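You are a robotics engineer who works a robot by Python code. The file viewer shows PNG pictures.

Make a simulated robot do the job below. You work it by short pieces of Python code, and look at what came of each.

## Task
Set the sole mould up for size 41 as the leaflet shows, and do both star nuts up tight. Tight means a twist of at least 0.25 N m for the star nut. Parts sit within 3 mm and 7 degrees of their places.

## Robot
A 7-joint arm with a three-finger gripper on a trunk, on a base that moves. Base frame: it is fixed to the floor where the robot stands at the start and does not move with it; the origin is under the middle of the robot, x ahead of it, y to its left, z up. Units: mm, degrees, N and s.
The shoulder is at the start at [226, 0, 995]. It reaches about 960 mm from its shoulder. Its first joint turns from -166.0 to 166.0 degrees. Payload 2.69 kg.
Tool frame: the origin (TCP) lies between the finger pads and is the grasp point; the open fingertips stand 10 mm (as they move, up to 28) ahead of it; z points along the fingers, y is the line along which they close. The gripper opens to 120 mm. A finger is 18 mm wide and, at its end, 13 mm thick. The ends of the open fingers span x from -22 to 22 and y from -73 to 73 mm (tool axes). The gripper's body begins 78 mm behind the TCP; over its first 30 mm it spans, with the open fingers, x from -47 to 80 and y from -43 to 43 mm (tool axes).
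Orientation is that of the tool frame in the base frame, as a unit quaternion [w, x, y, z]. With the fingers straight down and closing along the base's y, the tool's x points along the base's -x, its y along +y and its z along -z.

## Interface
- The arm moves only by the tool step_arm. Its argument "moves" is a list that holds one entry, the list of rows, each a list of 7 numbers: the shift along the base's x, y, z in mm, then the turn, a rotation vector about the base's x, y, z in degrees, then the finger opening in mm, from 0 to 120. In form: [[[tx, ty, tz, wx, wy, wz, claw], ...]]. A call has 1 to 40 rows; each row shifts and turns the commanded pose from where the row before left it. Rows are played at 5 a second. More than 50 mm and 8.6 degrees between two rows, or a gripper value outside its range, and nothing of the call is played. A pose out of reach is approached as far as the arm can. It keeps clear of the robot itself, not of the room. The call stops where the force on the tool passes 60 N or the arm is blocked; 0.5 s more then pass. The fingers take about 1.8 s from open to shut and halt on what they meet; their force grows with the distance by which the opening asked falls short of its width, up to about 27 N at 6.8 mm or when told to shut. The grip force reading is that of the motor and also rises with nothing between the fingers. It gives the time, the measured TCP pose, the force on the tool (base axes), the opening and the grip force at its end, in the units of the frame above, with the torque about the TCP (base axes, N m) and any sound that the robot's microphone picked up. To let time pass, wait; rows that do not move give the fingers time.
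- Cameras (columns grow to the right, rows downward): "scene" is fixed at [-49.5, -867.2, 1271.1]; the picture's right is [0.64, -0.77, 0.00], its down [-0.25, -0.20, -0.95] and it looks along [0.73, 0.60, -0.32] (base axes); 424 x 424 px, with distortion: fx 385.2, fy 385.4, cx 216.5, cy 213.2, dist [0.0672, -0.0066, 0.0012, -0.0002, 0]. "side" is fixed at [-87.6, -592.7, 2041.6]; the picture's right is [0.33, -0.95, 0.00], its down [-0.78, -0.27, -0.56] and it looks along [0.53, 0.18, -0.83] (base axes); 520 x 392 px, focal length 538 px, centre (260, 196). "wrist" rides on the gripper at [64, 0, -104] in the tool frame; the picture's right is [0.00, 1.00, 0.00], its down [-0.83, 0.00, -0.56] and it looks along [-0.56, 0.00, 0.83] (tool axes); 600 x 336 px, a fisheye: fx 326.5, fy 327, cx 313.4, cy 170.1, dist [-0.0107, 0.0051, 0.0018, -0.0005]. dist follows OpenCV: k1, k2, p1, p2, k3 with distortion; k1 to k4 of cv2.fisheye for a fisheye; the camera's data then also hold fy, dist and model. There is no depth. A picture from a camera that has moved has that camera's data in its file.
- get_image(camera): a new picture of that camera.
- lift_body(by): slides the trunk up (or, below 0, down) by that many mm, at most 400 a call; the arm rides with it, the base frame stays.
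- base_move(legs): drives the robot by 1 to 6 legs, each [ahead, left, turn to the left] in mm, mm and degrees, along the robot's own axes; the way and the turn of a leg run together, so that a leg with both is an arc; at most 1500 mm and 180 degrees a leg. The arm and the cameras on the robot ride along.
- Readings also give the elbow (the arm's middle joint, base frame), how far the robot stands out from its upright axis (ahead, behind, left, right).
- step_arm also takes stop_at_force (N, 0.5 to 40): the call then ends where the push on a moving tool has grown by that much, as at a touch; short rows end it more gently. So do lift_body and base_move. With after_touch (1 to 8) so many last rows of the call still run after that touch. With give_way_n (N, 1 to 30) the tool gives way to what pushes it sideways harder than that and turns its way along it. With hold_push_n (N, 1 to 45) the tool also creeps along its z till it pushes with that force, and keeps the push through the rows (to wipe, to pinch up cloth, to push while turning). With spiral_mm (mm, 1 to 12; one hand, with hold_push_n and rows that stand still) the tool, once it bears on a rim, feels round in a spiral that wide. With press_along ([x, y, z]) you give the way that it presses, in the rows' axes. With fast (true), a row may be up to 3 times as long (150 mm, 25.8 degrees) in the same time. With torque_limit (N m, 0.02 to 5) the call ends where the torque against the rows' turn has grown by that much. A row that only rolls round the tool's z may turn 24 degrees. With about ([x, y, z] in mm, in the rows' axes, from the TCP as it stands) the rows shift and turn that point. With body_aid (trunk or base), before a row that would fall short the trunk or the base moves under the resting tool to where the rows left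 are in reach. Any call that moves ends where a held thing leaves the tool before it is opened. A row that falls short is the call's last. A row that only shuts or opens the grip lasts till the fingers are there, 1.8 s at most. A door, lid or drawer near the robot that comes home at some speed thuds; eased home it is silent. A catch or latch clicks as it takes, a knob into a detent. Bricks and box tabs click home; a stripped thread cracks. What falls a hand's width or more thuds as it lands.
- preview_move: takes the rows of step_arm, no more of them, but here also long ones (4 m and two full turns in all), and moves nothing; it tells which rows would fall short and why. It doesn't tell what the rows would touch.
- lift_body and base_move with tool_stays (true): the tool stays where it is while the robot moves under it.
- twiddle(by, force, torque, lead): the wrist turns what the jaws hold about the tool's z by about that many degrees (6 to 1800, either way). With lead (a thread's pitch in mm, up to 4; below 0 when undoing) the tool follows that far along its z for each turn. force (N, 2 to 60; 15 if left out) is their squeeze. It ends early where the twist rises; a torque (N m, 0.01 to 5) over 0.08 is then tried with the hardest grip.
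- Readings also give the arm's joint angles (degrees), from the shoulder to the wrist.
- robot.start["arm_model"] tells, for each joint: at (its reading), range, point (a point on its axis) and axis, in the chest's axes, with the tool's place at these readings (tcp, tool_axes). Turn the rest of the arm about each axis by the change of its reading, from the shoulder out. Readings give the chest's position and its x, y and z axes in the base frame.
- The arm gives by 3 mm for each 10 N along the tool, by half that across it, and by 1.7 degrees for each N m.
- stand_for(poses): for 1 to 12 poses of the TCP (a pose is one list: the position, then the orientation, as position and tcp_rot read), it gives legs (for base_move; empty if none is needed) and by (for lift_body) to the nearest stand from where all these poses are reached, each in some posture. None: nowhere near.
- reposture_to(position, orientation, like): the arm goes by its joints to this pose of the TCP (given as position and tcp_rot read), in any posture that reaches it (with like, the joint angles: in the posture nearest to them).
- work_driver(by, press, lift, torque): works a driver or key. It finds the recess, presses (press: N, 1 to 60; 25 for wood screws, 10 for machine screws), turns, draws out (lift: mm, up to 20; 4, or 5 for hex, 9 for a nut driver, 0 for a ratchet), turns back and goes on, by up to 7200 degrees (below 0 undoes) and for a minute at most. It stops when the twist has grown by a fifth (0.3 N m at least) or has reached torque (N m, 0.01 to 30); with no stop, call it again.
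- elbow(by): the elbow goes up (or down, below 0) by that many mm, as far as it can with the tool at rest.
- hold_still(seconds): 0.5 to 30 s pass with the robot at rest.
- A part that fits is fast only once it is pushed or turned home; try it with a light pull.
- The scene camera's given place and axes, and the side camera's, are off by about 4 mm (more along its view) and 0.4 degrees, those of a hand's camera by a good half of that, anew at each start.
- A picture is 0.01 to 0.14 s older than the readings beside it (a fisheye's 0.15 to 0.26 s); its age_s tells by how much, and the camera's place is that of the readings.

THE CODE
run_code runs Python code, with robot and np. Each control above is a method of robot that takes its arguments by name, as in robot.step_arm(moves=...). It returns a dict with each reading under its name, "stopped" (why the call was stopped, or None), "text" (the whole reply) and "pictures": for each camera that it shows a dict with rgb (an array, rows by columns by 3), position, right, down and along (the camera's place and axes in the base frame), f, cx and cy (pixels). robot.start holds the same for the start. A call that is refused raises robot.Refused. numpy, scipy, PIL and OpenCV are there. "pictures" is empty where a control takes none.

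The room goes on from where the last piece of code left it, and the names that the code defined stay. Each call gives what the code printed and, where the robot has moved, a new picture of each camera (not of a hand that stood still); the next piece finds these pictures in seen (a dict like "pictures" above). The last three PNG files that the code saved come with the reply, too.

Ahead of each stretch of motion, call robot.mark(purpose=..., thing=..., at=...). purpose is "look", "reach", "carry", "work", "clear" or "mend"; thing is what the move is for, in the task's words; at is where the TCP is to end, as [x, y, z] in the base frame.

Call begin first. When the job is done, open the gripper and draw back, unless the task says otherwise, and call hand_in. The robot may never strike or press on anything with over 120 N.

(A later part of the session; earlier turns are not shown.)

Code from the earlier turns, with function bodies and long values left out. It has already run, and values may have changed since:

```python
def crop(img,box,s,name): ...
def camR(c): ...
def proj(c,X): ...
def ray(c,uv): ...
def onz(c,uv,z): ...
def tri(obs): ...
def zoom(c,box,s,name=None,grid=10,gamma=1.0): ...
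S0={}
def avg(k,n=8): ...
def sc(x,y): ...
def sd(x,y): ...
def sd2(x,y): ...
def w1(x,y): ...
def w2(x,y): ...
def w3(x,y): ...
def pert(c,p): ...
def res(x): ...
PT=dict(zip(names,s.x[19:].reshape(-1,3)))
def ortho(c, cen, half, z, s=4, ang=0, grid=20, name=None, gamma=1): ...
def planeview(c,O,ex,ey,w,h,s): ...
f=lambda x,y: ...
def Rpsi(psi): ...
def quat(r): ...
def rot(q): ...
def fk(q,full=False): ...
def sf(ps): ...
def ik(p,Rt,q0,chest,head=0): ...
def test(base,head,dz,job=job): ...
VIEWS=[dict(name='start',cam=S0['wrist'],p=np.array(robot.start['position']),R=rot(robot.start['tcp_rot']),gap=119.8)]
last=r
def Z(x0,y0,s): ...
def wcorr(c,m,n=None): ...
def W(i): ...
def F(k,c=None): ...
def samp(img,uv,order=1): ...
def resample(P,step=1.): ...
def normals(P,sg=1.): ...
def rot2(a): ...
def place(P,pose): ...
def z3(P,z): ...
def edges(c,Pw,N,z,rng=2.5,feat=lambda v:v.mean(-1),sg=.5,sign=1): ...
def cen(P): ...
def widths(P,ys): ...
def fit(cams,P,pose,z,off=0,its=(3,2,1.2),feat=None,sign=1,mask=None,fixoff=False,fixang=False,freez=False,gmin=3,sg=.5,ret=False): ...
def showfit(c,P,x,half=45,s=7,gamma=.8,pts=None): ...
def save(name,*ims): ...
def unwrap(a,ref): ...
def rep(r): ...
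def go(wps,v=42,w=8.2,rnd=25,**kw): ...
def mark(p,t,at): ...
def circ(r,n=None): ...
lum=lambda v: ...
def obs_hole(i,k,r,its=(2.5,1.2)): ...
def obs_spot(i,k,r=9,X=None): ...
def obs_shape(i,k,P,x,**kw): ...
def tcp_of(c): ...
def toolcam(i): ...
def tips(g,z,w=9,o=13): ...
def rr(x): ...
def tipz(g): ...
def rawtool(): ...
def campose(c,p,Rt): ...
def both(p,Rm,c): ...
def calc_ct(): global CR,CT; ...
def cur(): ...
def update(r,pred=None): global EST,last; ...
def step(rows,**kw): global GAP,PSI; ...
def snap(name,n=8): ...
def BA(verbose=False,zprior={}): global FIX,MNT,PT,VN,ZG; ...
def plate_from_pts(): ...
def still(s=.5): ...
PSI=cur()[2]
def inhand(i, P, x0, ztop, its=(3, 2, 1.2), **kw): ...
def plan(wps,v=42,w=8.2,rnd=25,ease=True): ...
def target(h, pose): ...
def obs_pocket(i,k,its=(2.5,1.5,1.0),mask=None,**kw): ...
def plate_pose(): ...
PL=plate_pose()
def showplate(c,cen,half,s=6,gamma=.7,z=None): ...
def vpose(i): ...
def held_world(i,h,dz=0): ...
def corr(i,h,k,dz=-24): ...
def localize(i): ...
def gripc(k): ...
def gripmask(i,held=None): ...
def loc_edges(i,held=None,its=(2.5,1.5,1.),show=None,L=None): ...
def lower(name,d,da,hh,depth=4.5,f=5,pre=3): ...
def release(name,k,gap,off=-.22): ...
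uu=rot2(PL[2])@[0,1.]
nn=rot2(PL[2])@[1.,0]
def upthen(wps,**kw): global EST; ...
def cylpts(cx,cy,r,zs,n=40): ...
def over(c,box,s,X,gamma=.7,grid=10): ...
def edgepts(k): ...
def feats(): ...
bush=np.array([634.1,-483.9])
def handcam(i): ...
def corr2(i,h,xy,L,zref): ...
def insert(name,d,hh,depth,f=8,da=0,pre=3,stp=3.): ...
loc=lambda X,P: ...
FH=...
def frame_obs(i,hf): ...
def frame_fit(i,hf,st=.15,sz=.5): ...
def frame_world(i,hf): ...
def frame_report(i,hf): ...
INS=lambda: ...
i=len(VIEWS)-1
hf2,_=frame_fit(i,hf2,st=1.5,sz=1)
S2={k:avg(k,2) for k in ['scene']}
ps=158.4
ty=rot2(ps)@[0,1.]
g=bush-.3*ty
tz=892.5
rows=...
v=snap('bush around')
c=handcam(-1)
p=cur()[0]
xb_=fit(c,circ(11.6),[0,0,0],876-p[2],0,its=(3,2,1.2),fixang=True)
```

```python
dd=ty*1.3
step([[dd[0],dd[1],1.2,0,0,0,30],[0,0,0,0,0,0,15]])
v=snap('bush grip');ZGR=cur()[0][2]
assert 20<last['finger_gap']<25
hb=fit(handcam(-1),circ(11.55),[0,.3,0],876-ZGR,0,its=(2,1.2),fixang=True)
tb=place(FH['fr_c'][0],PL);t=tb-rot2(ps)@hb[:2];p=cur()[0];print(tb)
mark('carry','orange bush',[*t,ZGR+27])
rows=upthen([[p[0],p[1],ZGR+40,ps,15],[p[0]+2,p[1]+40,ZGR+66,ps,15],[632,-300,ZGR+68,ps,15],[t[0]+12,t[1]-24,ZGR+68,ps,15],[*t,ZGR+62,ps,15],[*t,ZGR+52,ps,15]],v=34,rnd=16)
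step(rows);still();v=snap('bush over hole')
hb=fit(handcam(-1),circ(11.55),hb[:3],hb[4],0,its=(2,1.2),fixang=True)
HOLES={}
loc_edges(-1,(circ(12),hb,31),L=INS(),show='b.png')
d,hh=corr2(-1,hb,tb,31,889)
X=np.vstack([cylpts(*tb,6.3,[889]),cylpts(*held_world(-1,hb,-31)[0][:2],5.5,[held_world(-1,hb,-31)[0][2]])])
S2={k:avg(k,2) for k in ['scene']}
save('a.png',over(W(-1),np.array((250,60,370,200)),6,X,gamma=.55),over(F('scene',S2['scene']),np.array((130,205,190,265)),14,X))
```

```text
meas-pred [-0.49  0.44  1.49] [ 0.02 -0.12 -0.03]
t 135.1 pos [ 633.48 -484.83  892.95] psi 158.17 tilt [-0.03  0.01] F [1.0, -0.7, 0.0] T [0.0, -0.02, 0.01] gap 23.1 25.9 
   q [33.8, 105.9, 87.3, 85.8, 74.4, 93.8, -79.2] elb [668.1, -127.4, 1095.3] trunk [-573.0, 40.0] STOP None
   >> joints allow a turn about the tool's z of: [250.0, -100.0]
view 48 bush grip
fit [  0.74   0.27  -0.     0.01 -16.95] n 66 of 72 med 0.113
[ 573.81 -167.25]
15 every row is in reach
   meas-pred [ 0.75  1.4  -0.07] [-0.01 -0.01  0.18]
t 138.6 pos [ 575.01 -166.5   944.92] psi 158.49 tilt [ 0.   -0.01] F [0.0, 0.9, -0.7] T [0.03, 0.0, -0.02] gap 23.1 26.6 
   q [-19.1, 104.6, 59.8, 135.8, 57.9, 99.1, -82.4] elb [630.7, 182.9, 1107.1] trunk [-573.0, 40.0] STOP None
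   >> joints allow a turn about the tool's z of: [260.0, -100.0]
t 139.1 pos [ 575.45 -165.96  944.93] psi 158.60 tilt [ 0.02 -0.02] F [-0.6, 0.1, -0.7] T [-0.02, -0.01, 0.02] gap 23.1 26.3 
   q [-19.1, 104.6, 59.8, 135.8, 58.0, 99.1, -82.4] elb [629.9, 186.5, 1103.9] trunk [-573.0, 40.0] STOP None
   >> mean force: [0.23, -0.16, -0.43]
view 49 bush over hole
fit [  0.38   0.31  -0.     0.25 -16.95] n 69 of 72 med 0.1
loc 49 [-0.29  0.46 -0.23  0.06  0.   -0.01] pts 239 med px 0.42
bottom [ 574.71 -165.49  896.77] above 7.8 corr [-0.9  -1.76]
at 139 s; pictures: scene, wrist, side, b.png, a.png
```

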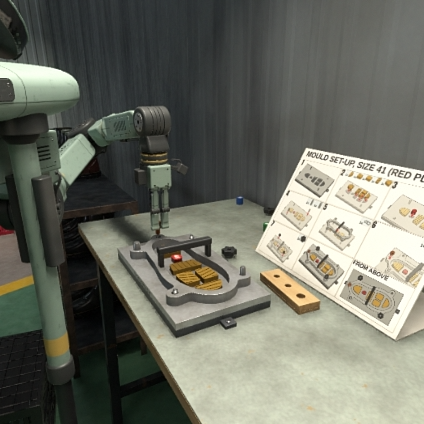

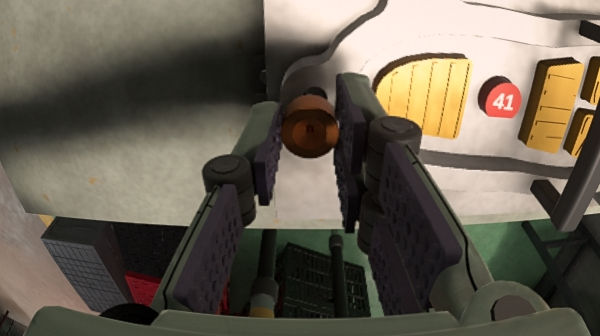

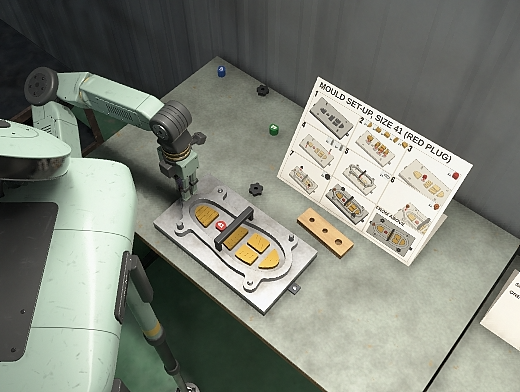

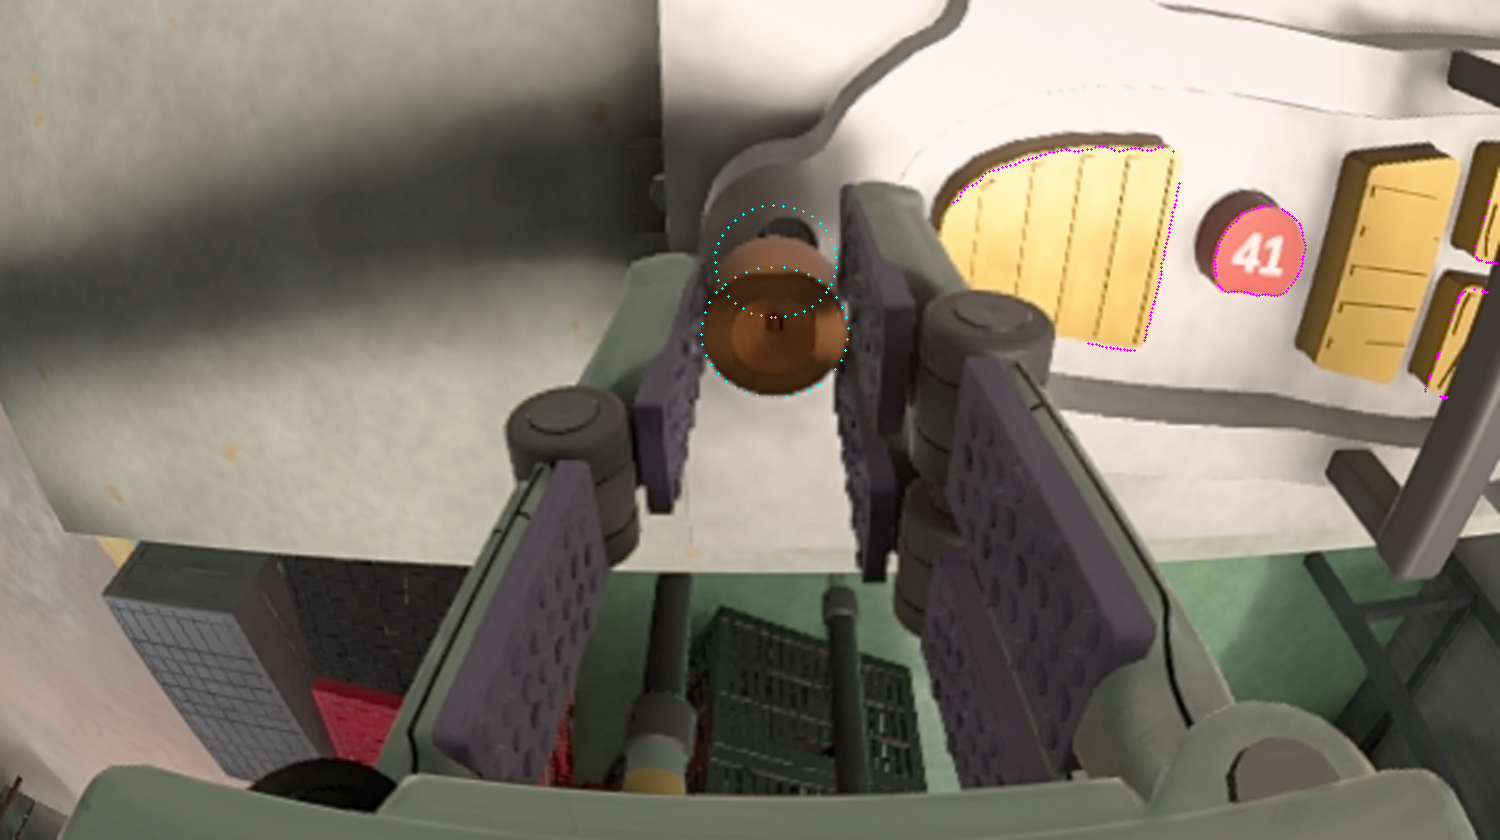

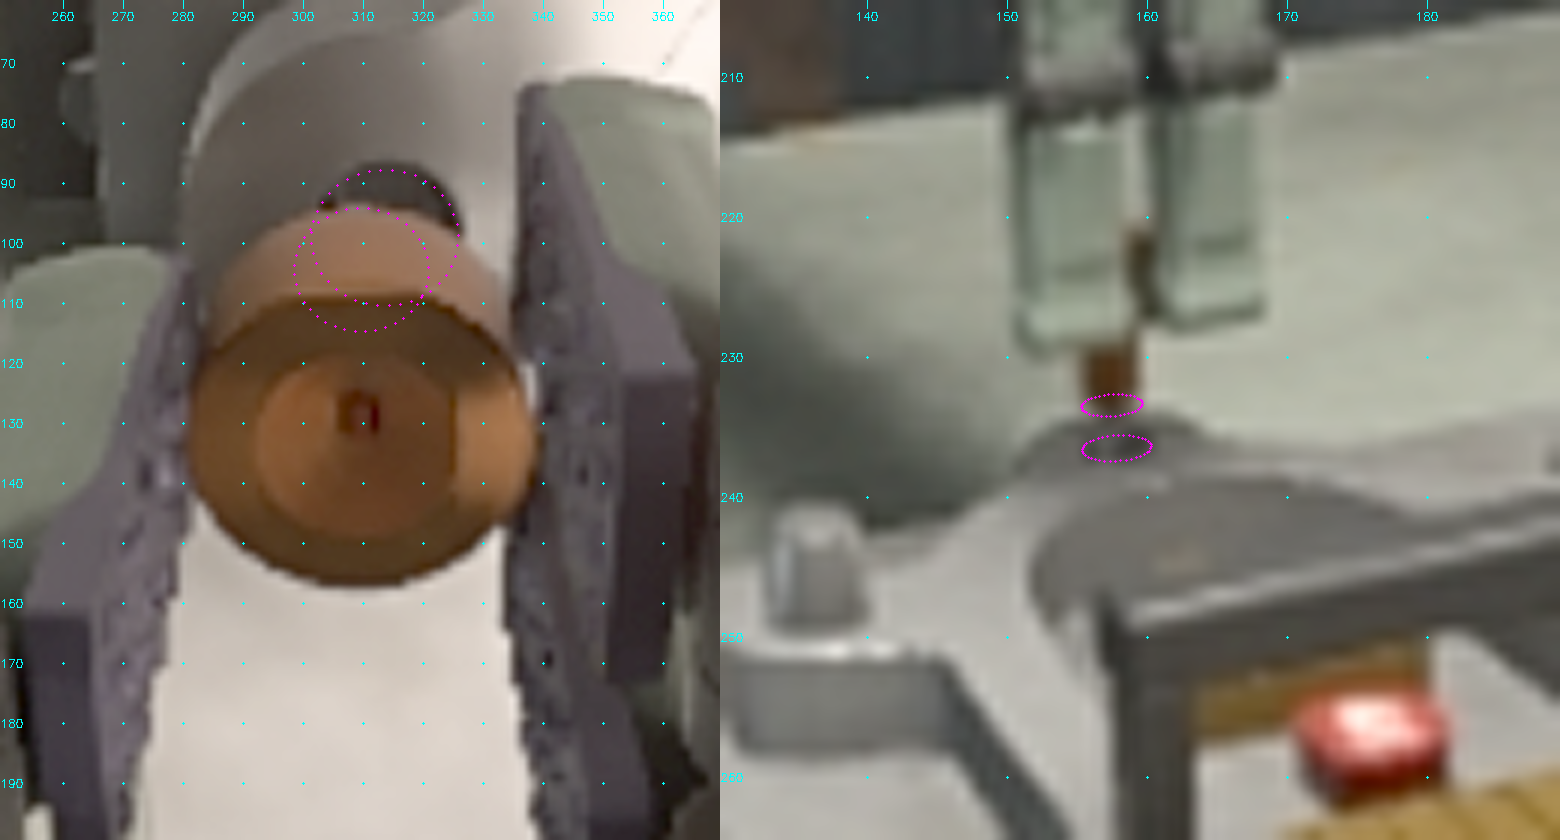

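```python
x=fit(W(-1),circ(6.3),[*(tb+nn*.6),0],889,0,its=(1.2,1),feat=lum,fixang=True,fixoff=True,mask=lambda c,Pw,N,P:(N@(nn*.95-uu*.3))>.55)
hb[0]=.25
d,hh=corr2(-1,hb,x[:2],31,889)
insert('orange bush',d*.8,hh,21,f=7)
loc_edges(-1,(circ(12),hb,31),L=INS());d,hh=corr2(-1,hb,x[:2],31,889)
S2={k:avg(k,2) for k in ['scene']}
save('a.png',zoom(W(-1),np.array((250,60,370,200)),6,None,gamma=.55),zoom(S2['scene'],np.array((130,205,190,265)),14,None))
```

```text
fit [ 574.39 -167.93    0.     -0.    889.  ] n 12 of 39 med 0.008
bottom [ 574.83 -165.54  896.77] above 7.8 corr [-0.44 -2.39]
t 141.7 pos [ 574.49 -168.4   919.  ] psi 158.63 tilt [-0.01 -0.02] F [0.6, 0.7, -0.2] T [-0.02, 0.0, -0.01] gap 23.1 26.0 
   q [-19.0, 103.4, 63.5, 138.1, 61.3, 96.7, -83.1] elb [633.4, 180.4, 1093.0] trunk [-574.0, 39.0] STOP stopped in row 9: the force on the tool changed by as much as was asked; the commanded pose now lies on the row's line, as far along as the tool got
   >> joints allow a turn about the tool's z of: [260.0, -100.0]
   >> stopped in row 9: the force on the tool changed by as much as was asked; the commanded pose now lies on the row's line, as far along as the tool got
t 142.2 pos [ 574.48 -168.4   918.96] psi 158.63 tilt [-0.01 -0.03] F [0.9, -0.4, 0.6] T [0.0, -0.03, 0.02] gap 23.1 26.4 
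   q [-19.0, 103.4, 63.5, 138.1, 61.3, 96.7, -83.1] elb [633.4, 180.4, 1093.0] trunk [-574.0, 39.0] STOP None
   >> mean force: [0.16, 0.22, 0.0]
view 50 orange bush in
loc 50 [-0.25  0.48 -0.11  0.04  0.01 -0.02] pts 181 med px 0.41
bottom [ 573.86 -168.02  870.92] above -18.1 corr [0.53 0.1 ]
at 142 s; pictures: scene, wrist, side, a.png
```

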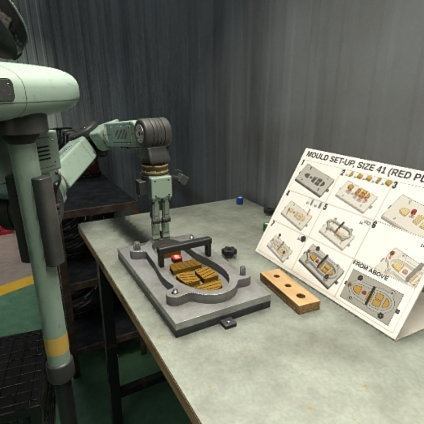

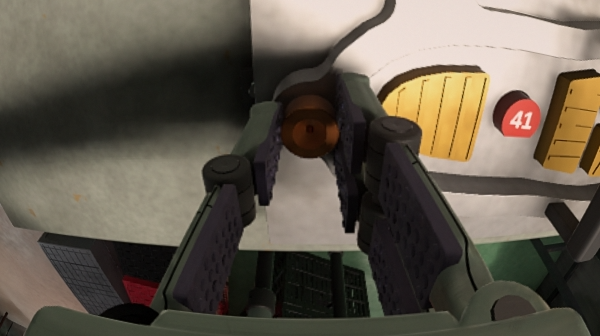

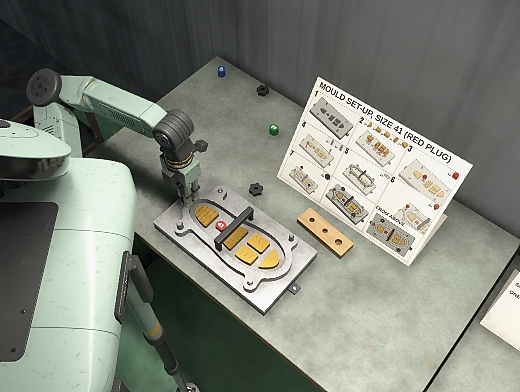

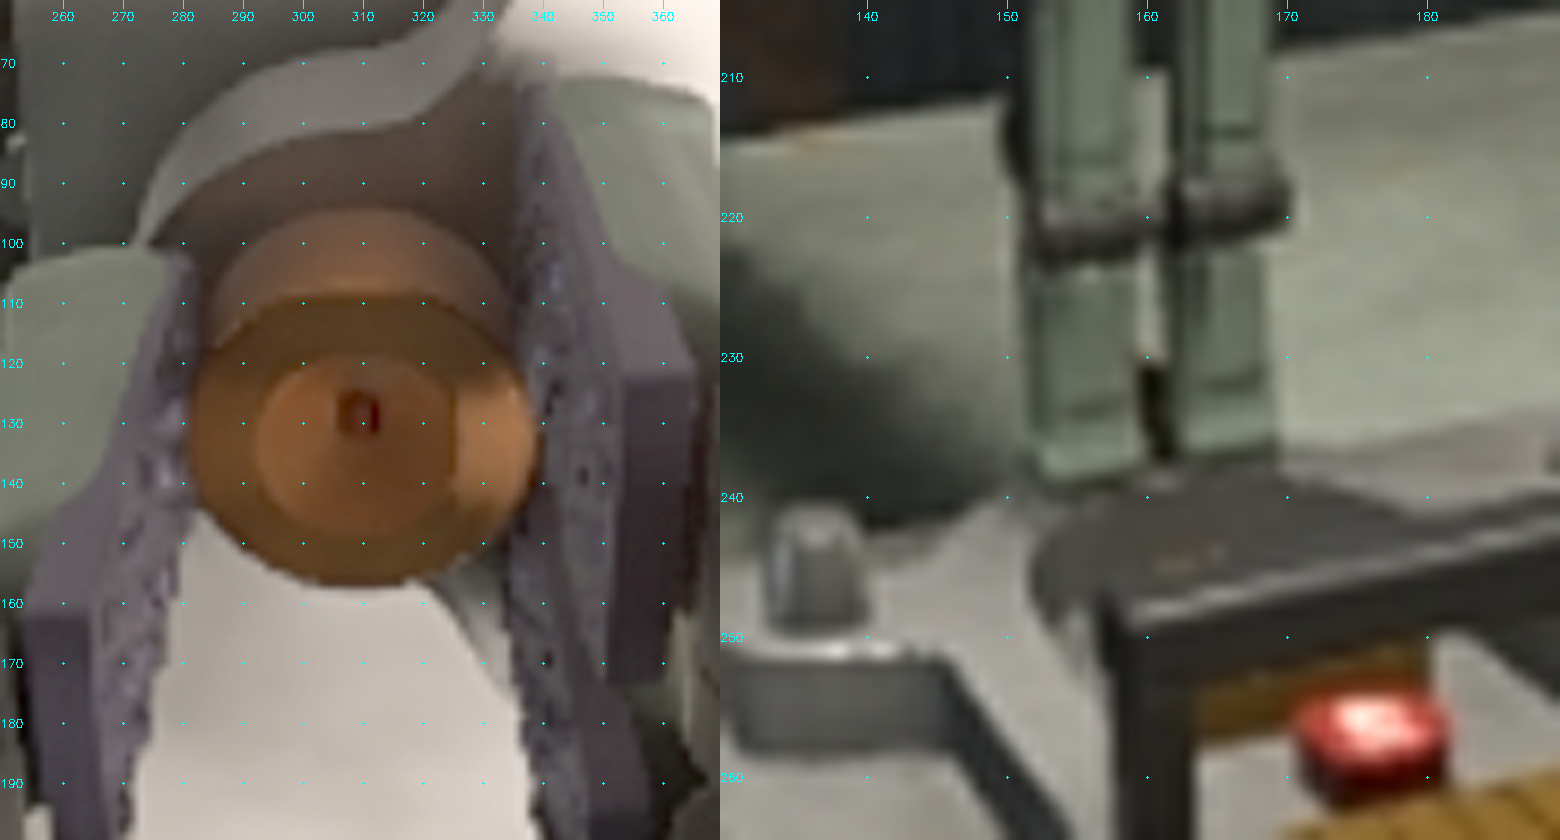

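```python
def star(r0=17.2,a=2.,n=108):
    t=np.linspace(0,2*np.pi,n,endpoint=False);r=r0+a*np.cos(6*t);return np.stack([r*np.cos(t),r*np.sin(t)],-1)
ims=[]
for i in (1,30,32,47):
    xn_=fit(W(i),star(),[*PT['nut1'][:2],5],861.5,0,its=(2.5,1.5,1.2));ims.append(showfit(W(i),star(),xn_,32,6,gamma=.5))
    if i==30: xn=xn_
save('a.png',*ims)
st1=PT['stud1bot'][:2];st2=PT['stud2bot'][:2]
def around(c,X,h): u=proj(c,X).round().astype(int);return np.array([max(u[0]-h,0),max(u[1]-h,0),max(u[0]-h,0)+2*h,max(u[1]-h,0)+2*h])
save('b.png',*[over(W(i),around(W(i),np.r_[s_,884],25),8,cylpts(*s_,5,[869,895],20),gamma=.7) for i,s_ in [(18,st1),(21,st1),(40,st1),(35,st2)]])
save('c.png',zoom(S0['scene'],(215,240,245,265),20,None,grid=0,gamma=.4),zoom(W(27),(490,250,540,300),10,None,grid=0,gamma=.4),zoom(W(32),(30,98,113,181),6,None,grid=0,gamma=.4)[:498].repeat(1,0).take(range(500),0,mode='clip'))
```

```text
fit [ 679.12 -317.38    4.56    0.11  861.5 ] n 97 of 108 med 0.114
fit [ 678.05 -317.58    4.44    0.09  861.5 ] n 101 of 108 med 0.1
fit [ 677.78 -317.48    4.45    0.04  861.5 ] n 101 of 108 med 0.103
fit [ 679.21 -320.11    4.36    0.03  861.5 ] n 102 of 108 med 0.149
at 142 s; pictures: a.png, b.png, c.png
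```

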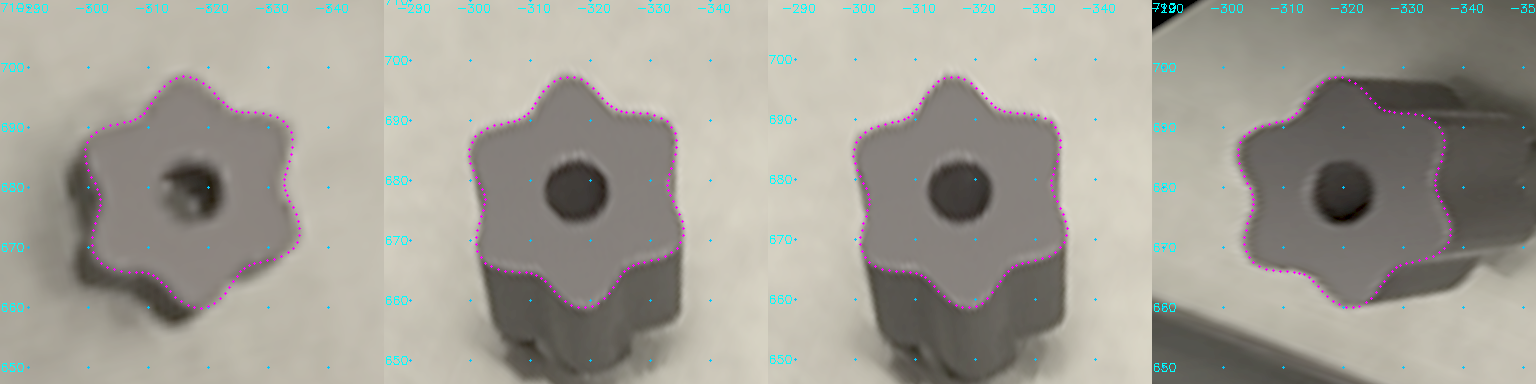

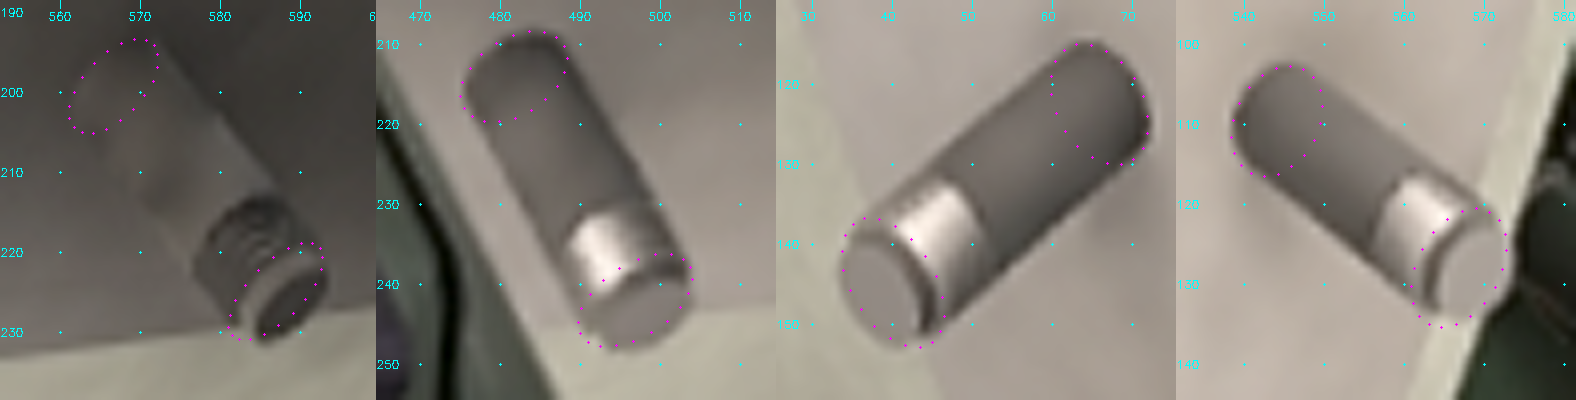

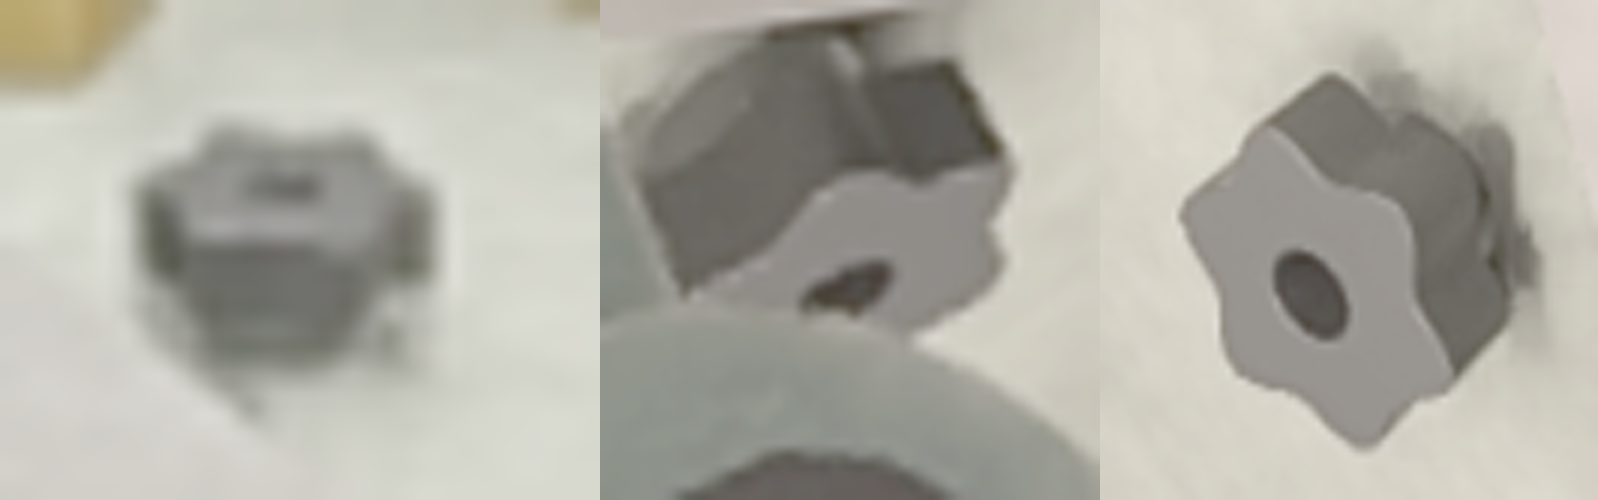

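```python
p=cur()[0];mark('clear','orange bush',[p[0],p[1],945])
step([[0,0,0,0,0,0,40]])
g=np.array([678.8,-317.5]);tz=873.5;ps=184.5
mark('reach','star nut',[*g,tz])
rows=upthen([[p[0]+3,p[1]-4,948,PSI,44],[g[0]-18,g[1]+24,945,ps-3,48],[*g,915,ps,48],[*g,tz,ps,48]],v=40,rnd=18)
step(rows+[[0,0,0,0,0,0,0]]);v=snap('nut1 grip');ZGR=cur()[0][2]
hn=fit(handcam(-1),star(),[0,0,0],861.2-ZGR,0,its=(3,1.5,1.2))
hn=fit(handcam(-1),star(),hn[:3],hn[4],.06,its=(1.5,1.2),fixoff=True,freez=True)
x=fit(handcam(-1),circ(5.2),hn[:3],hn[4],0,its=(1.5,1),feat=lum,fixang=True)
save('a.png',showfit(handcam(-1),star(),hn,32,10,gamma=.5))
```

```text
meas-pred [0. 0. 0.] [ 0. -0. -0.]
t 142.8 pos [ 574.48 -168.4   918.96] psi 158.63 tilt [-0.01 -0.03] F [-0.7, -0.7, 0.3] T [-0.05, 0.0, -0.02] gap 40.5 0.1 
   q [-19.0, 103.4, 63.5, 138.1, 61.3, 96.7, -83.1] elb [633.4, 180.4, 1093.0] trunk [-574.0, 39.0] STOP None
   >> mean force: [-0.3, -0.09, -0.01]
   >> joints allow a turn about the tool's z of: [260.0, -100.0]
10 every row is in reach
   meas-pred [-0.29  0.04 -1.2 ] [ 0.28 -0.03 -0.12]
t 145.8 pos [ 678.64 -317.48  872.84] psi 184.44 tilt [0.01 0.14] F [-0.1, 0.1, 0.4] T [-0.01, -0.01, -0.02] gap 33.0 25.2 
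   q [5.3, 108.4, 86.1, 109.8, 71.4, 87.5, -100.2] elb [682.4, 41.2, 1112.8] trunk [-574.0, 39.0] STOP None
   >> joints allow a turn about the tool's z of: [270.0, -70.0]
view 51 nut1 grip
fit [ -0.67  -0.12  -0.24   0.14 -11.64] n 96 of 108 med 0.145
fit [ -1.11  -0.11  -0.22   0.06 -10.87] n 97 of 108 med 0.134
fit [ -1.15  -0.11  -0.22   0.34 -10.87] n 33 of 36 med 0.035
at 146 s; pictures: scene, wrist, side, a.png
```

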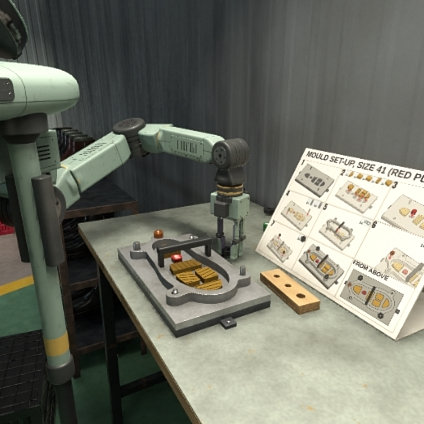

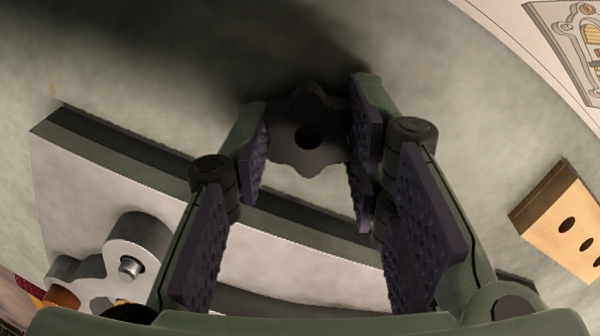

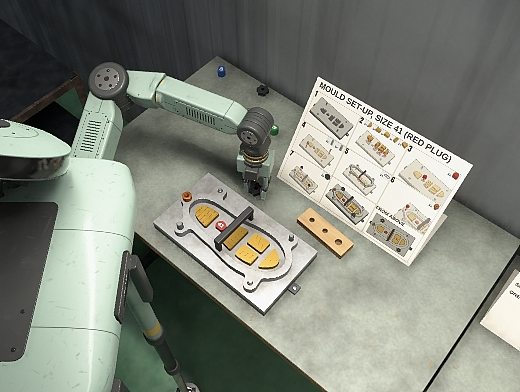

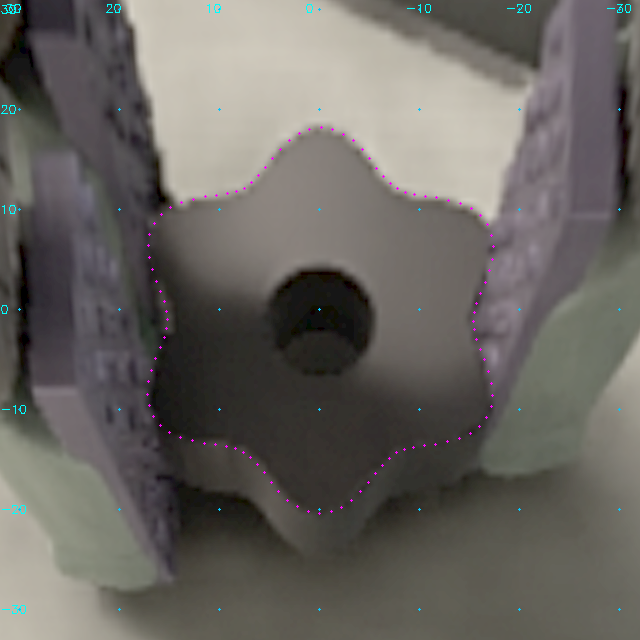

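```python
hn=np.array([-.85,-.1,0,.1,-11.3]);NH=22.
ps=232;t=st1-rot2(ps)@hn[:2];p=cur()[0]
mark('carry','star nut',[*t,ZGR+55])
go([[p[0],p[1],ZGR+48,PSI+8,0],[p[0]-14,p[1]+20,ZGR+74,PSI+22,0],[t[0]+5,t[1]-7,ZGR+73,ps-2,0],[*t,ZGR+63,ps,0]],v=30,rnd=16)
still();v=snap('nut1 over stud')
hn2=fit(handcam(-1),star(),hn[:3],hn[4],.1,its=(1.5,1.2))
def INS2(): return [f for f in feats() if f[0] in ('heel','plug','mid','far','near','toe','faredge','leftedge','rightedge')]
loc_edges(-1,(star(),hn,22),L=INS2(),show='b.png')
d,hh=corr2(-1,hn,st1,NH,895.5)
S2={k:avg(k,2) for k in ['scene','side']}
b_=held_world(-1,hn,-NH)[0];X=np.vstack([cylpts(*st1,5,[895.5],20),cylpts(*b_[:2],11,[b_[2]],24)])
save('a.png',over(F('side',S2['side']),np.array((195,160,245,210)),14,X,gamma=.6),over(F('scene',S2['scene']),np.array((165,200,215,250)),14,X,gamma=.6))
```

```text
meas-pred [-0.83 -1.33  1.2 ] [-0.04  0.09 -0.  ]
t 148.1 pos [ 622.57 -239.88  936.5 ] psi 232.00 tilt [-0.04 -0.02] F [-0.3, 0.3, -0.5] T [0.0, 0.0, -0.01] gap 33.0 26.4 
   q [-8.8, 112.4, 71.9, 123.2, 61.5, 91.9, -150.9] elb [649.7, 119.3, 1143.6] trunk [-574.0, 39.0] STOP None
   >> joints allow a turn about the tool's z of: [330.0, -20.0]
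t 148.6 pos [ 622.43 -240.64  937.28] psi 231.99 tilt [-0.07 -0.05] F [0.0, 0.0, -0.2] T [0.02, 0.03, -0.02] gap 33.0 27.0 
   q [-8.8, 112.4, 71.8, 123.1, 61.5, 91.9, -150.9] elb [649.7, 119.3, 1143.6] trunk [-574.0, 39.0] STOP None
   >> mean force: [-0.36, -0.24, -0.34]
view 52 nut1 over stud
fit [ -0.71  -0.06  -0.02  -0.12 -11.3 ] n 108 of 108 med 0.105
loc 52 [ 0.1   0.75 -0.35  0.11 -0.04 -0.02] pts 294 med px 0.3
bottom [ 623.   -238.92  903.52] above 8.0 corr [0.47 0.51]
at 149 s; pictures: scene, wrist, side, b.png, a.png
```

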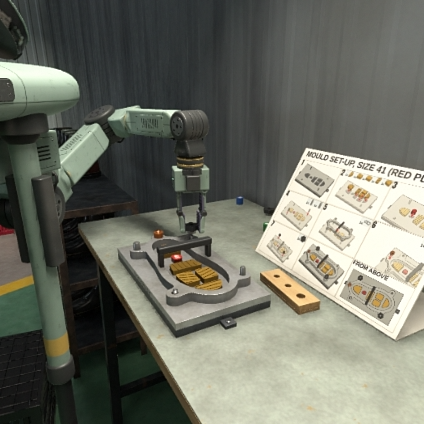

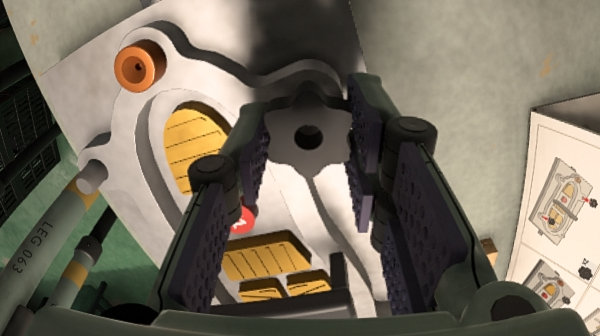

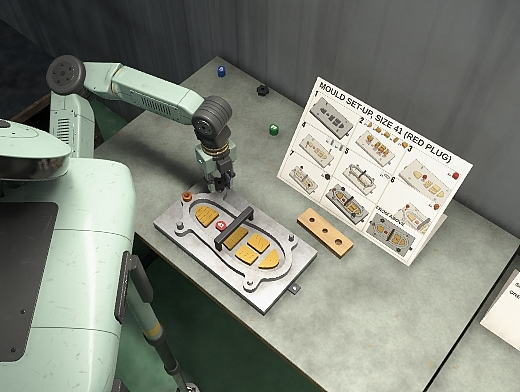

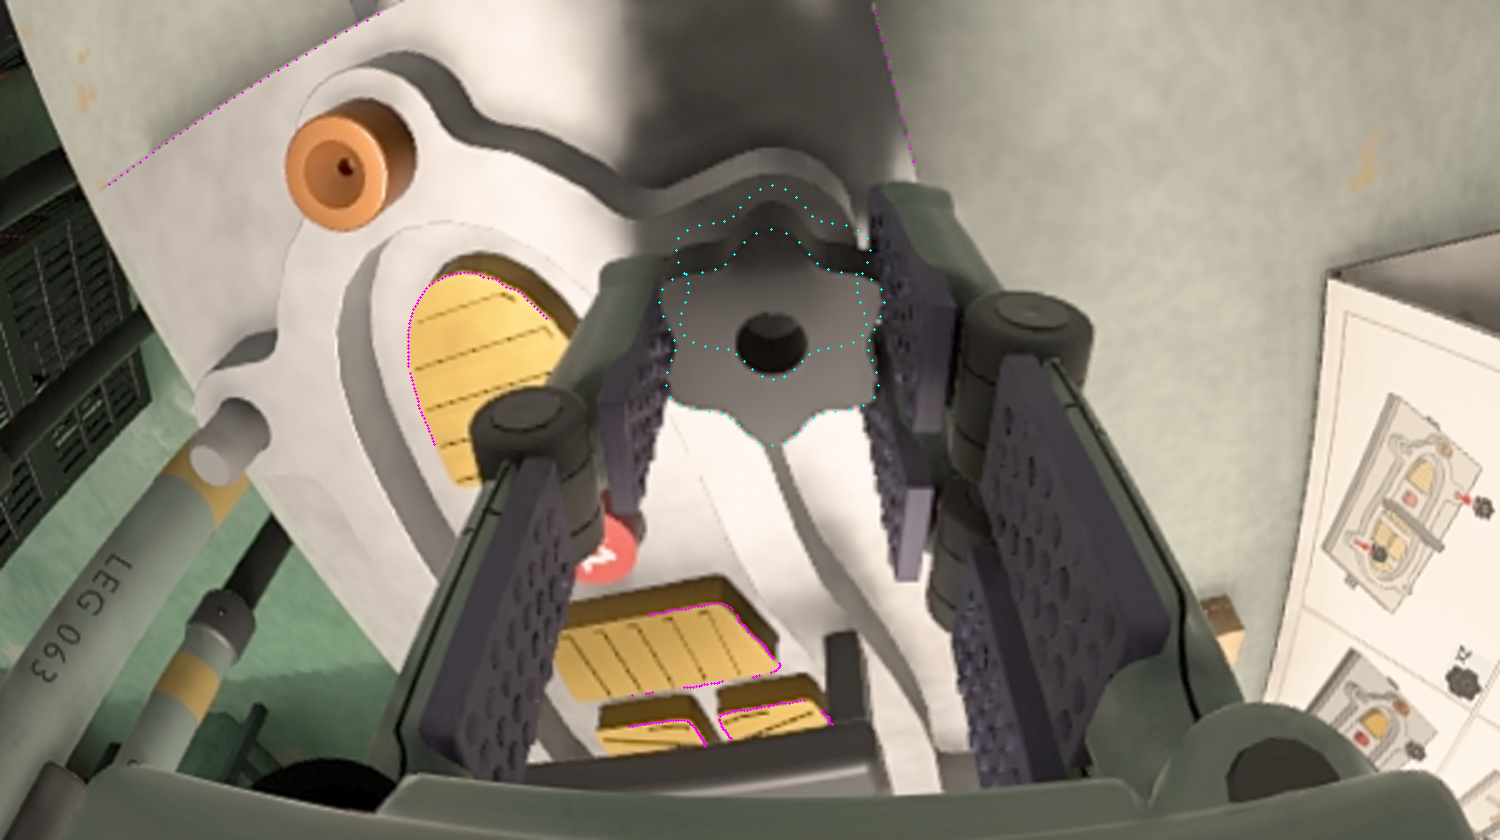

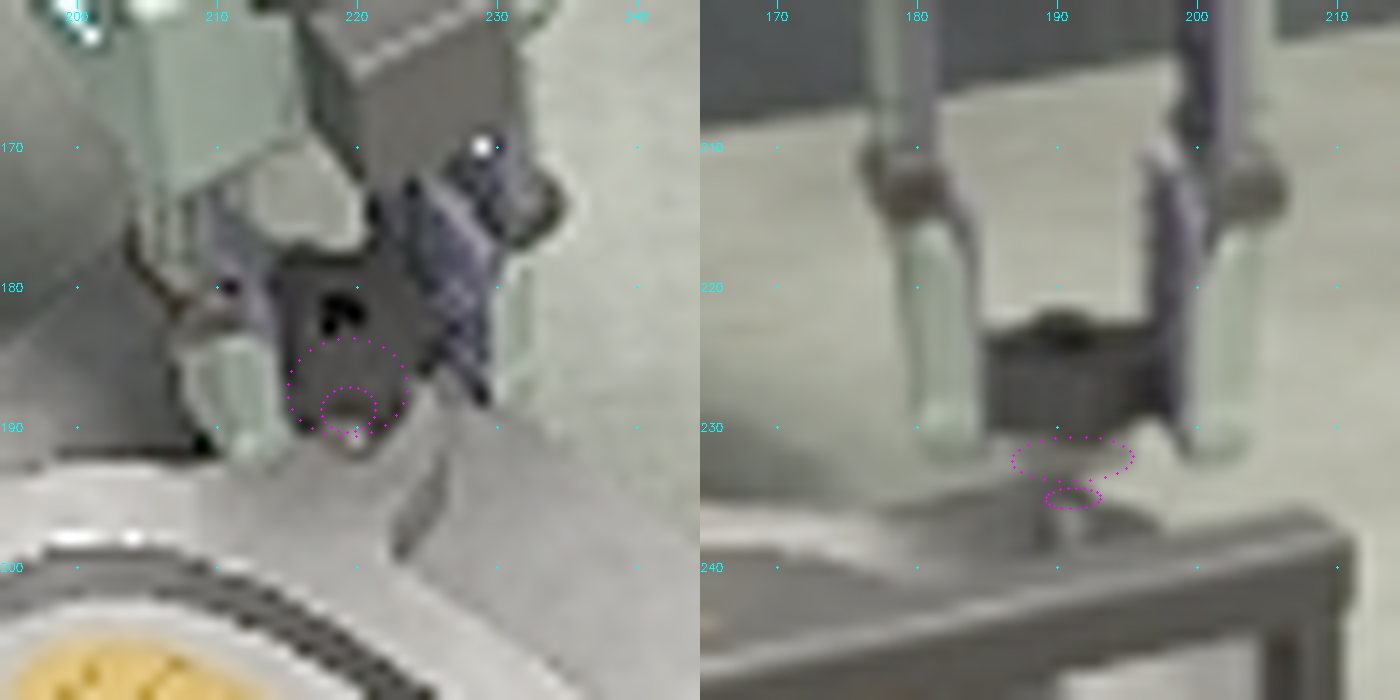

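```python
insert('star nut',d*.7,hh,6,f=5,stp=1.5)
loc_edges(-1,(star(),hn,22),L=INS2());hn2=fit(handcam(-1),star(),hn[:3],hn[4],.1,its=(1.5,1.2))
d,hh=corr2(-1,hn,st1,NH,895.5)
S2={k:avg(k,2) for k in ['scene','side']}
save('a.png',zoom(W(-1),(240,40,380,180),5,None,gamma=.5),zoom(S2['scene'],np.array((165,200,215,250)),14,None,gamma=.6))
```

```text
t 150.4 pos [ 622.85 -239.06  928.53] psi 231.89 tilt [-0.03 -0.02] F [-0.7, 0.4, 0.1] T [-0.01, 0.01, -0.03] gap 33.0 26.5 
   q [-8.9, 112.0, 72.9, 123.9, 62.4, 91.0, -151.0] elb [649.6, 120.9, 1142.2] trunk [-574.0, 39.0] STOP stopped in row 6: the force on the tool changed by as much as was asked; the commanded pose now lies on the row's line, as far along as the tool got
   >> joints allow a turn about the tool's z of: [330.0, -20.0]
   >> stopped in row 6: the force on the tool changed by as much as was asked; the commanded pose now lies on the row's line, as far along as the tool got
t 150.9 pos [ 622.85 -239.06  928.53] psi 231.89 tilt [-0.03 -0.02] F [0.5, -0.4, -0.5] T [0.01, 0.01, 0.0] gap 33.0 27.5 
   q [-8.9, 112.0, 72.9, 123.9, 62.4, 91.0, -151.0] elb [649.6, 120.9, 1142.2] trunk [-574.0, 39.0] STOP None
   >> mean force: [0.23, -0.15, 0.05]
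view 53 star nut in
loc 53 [-0.12  0.11 -0.46  0.06 -0.03  0.03] pts 271 med px 0.27
fit [ -0.74  -0.04   0.21  -0.15 -11.3 ] n 105 of 108 med 0.1
bottom [ 623.25 -238.1   894.7 ] above -0.8 corr [ 0.22 -0.32]
at 151 s; pictures: scene, wrist, side, a.png
```

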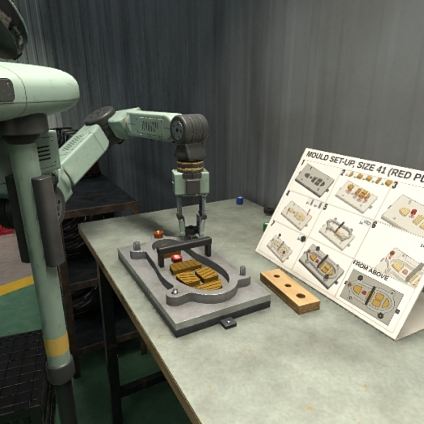

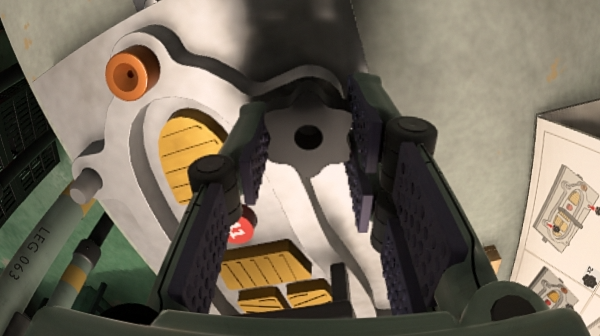

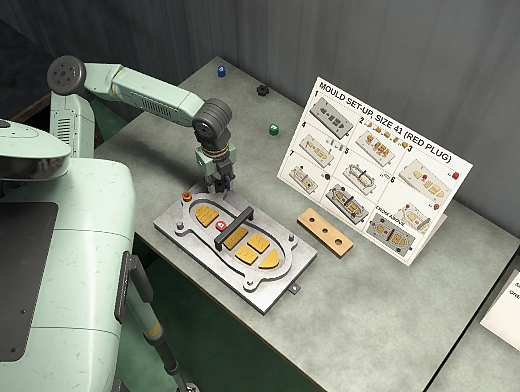

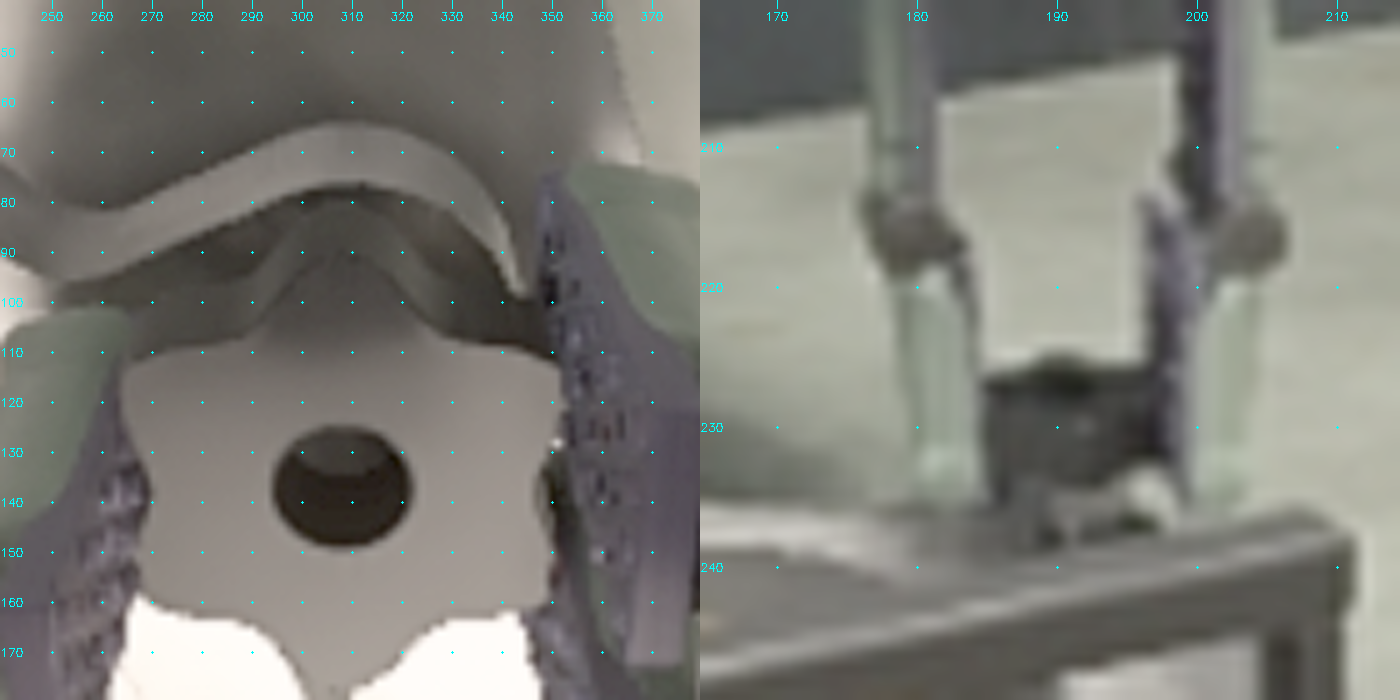

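```python
def screw(deg,push=4,tl=.2,per=15):
    global PSI
    p,Rm,ps=cur();off=(Rm*Rpsi(0).inv()).apply([hn[0],hn[1],0]);P0=PSI;q0=last['joint angles'][6]
    for per_ in (per,8.4):
        n=int(np.ceil(deg/per_))
        try: r=step([[0,0,0,0,0,-deg/n,0]]*n,hold_push_n=push,torque_limit=tl,about=[float(off[0]),float(off[1]),0.]);break
        except robot.Refused as e: print('refused',e)
    PSI=unwrap(cur()[2],P0-(last['joint angles'][6]-q0));return r
hn[0]=-.75
p=cur()[0];mark('work','star nut',[p[0],p[1],p[2]-5.5])
screw(312);still();v=snap('nut1 turn1')
loc_edges(-1,(star(),hn,22),L=INS2(),show='b.png');hn2=fit(handcam(-1),star(),hn[:3],hn[4],.1,its=(1.5,1.2))
d,hh=corr2(-1,hn,st1,NH,895.5)
```

```text
t 155.5 pos [ 624.02 -238.91  926.8 ] psi -80.07 tilt [0.03 0.  ] F [0.3, -0.2, 6.3] T [0.02, 0.03, 0.01] gap 33.0 26.9 
   q [2.0, 86.8, 60.1, 123.9, 75.0, 116.4, 151.1] elb [693.8, 72.9, 995.9] trunk [-574.0, 39.0] STOP None
   >> joints allow a turn about the tool's z of: [20.0, -340.0]
t 156.0 pos [ 624.15 -238.75  927.12] psi -80.22 tilt [-0.01 -0.06] F [-1.3, -1.1, 4.1] T [0.02, 0.02, 0.07] gap 33.0 27.3 
   q [1.4, 87.4, 60.9, 124.0, 74.9, 115.3, 151.6] elb [692.6, 75.5, 999.5] trunk [-574.0, 39.0] STOP None
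   >> mean force: [-0.12, -0.77, 5.2]
view 54 nut1 turn1
loc 54 [-0.46  0.08  0.07  0.07 -0.03  0.05] pts 490 med px 0.52
fit [ -0.73  -0.05   0.15  -0.09 -11.3 ] n 102 of 108 med 0.094
bottom [ 623.57 -237.81  893.82] above -1.7 corr [-0.09 -0.6 ]
at 156 s; pictures: scene, wrist, side, b.png
```

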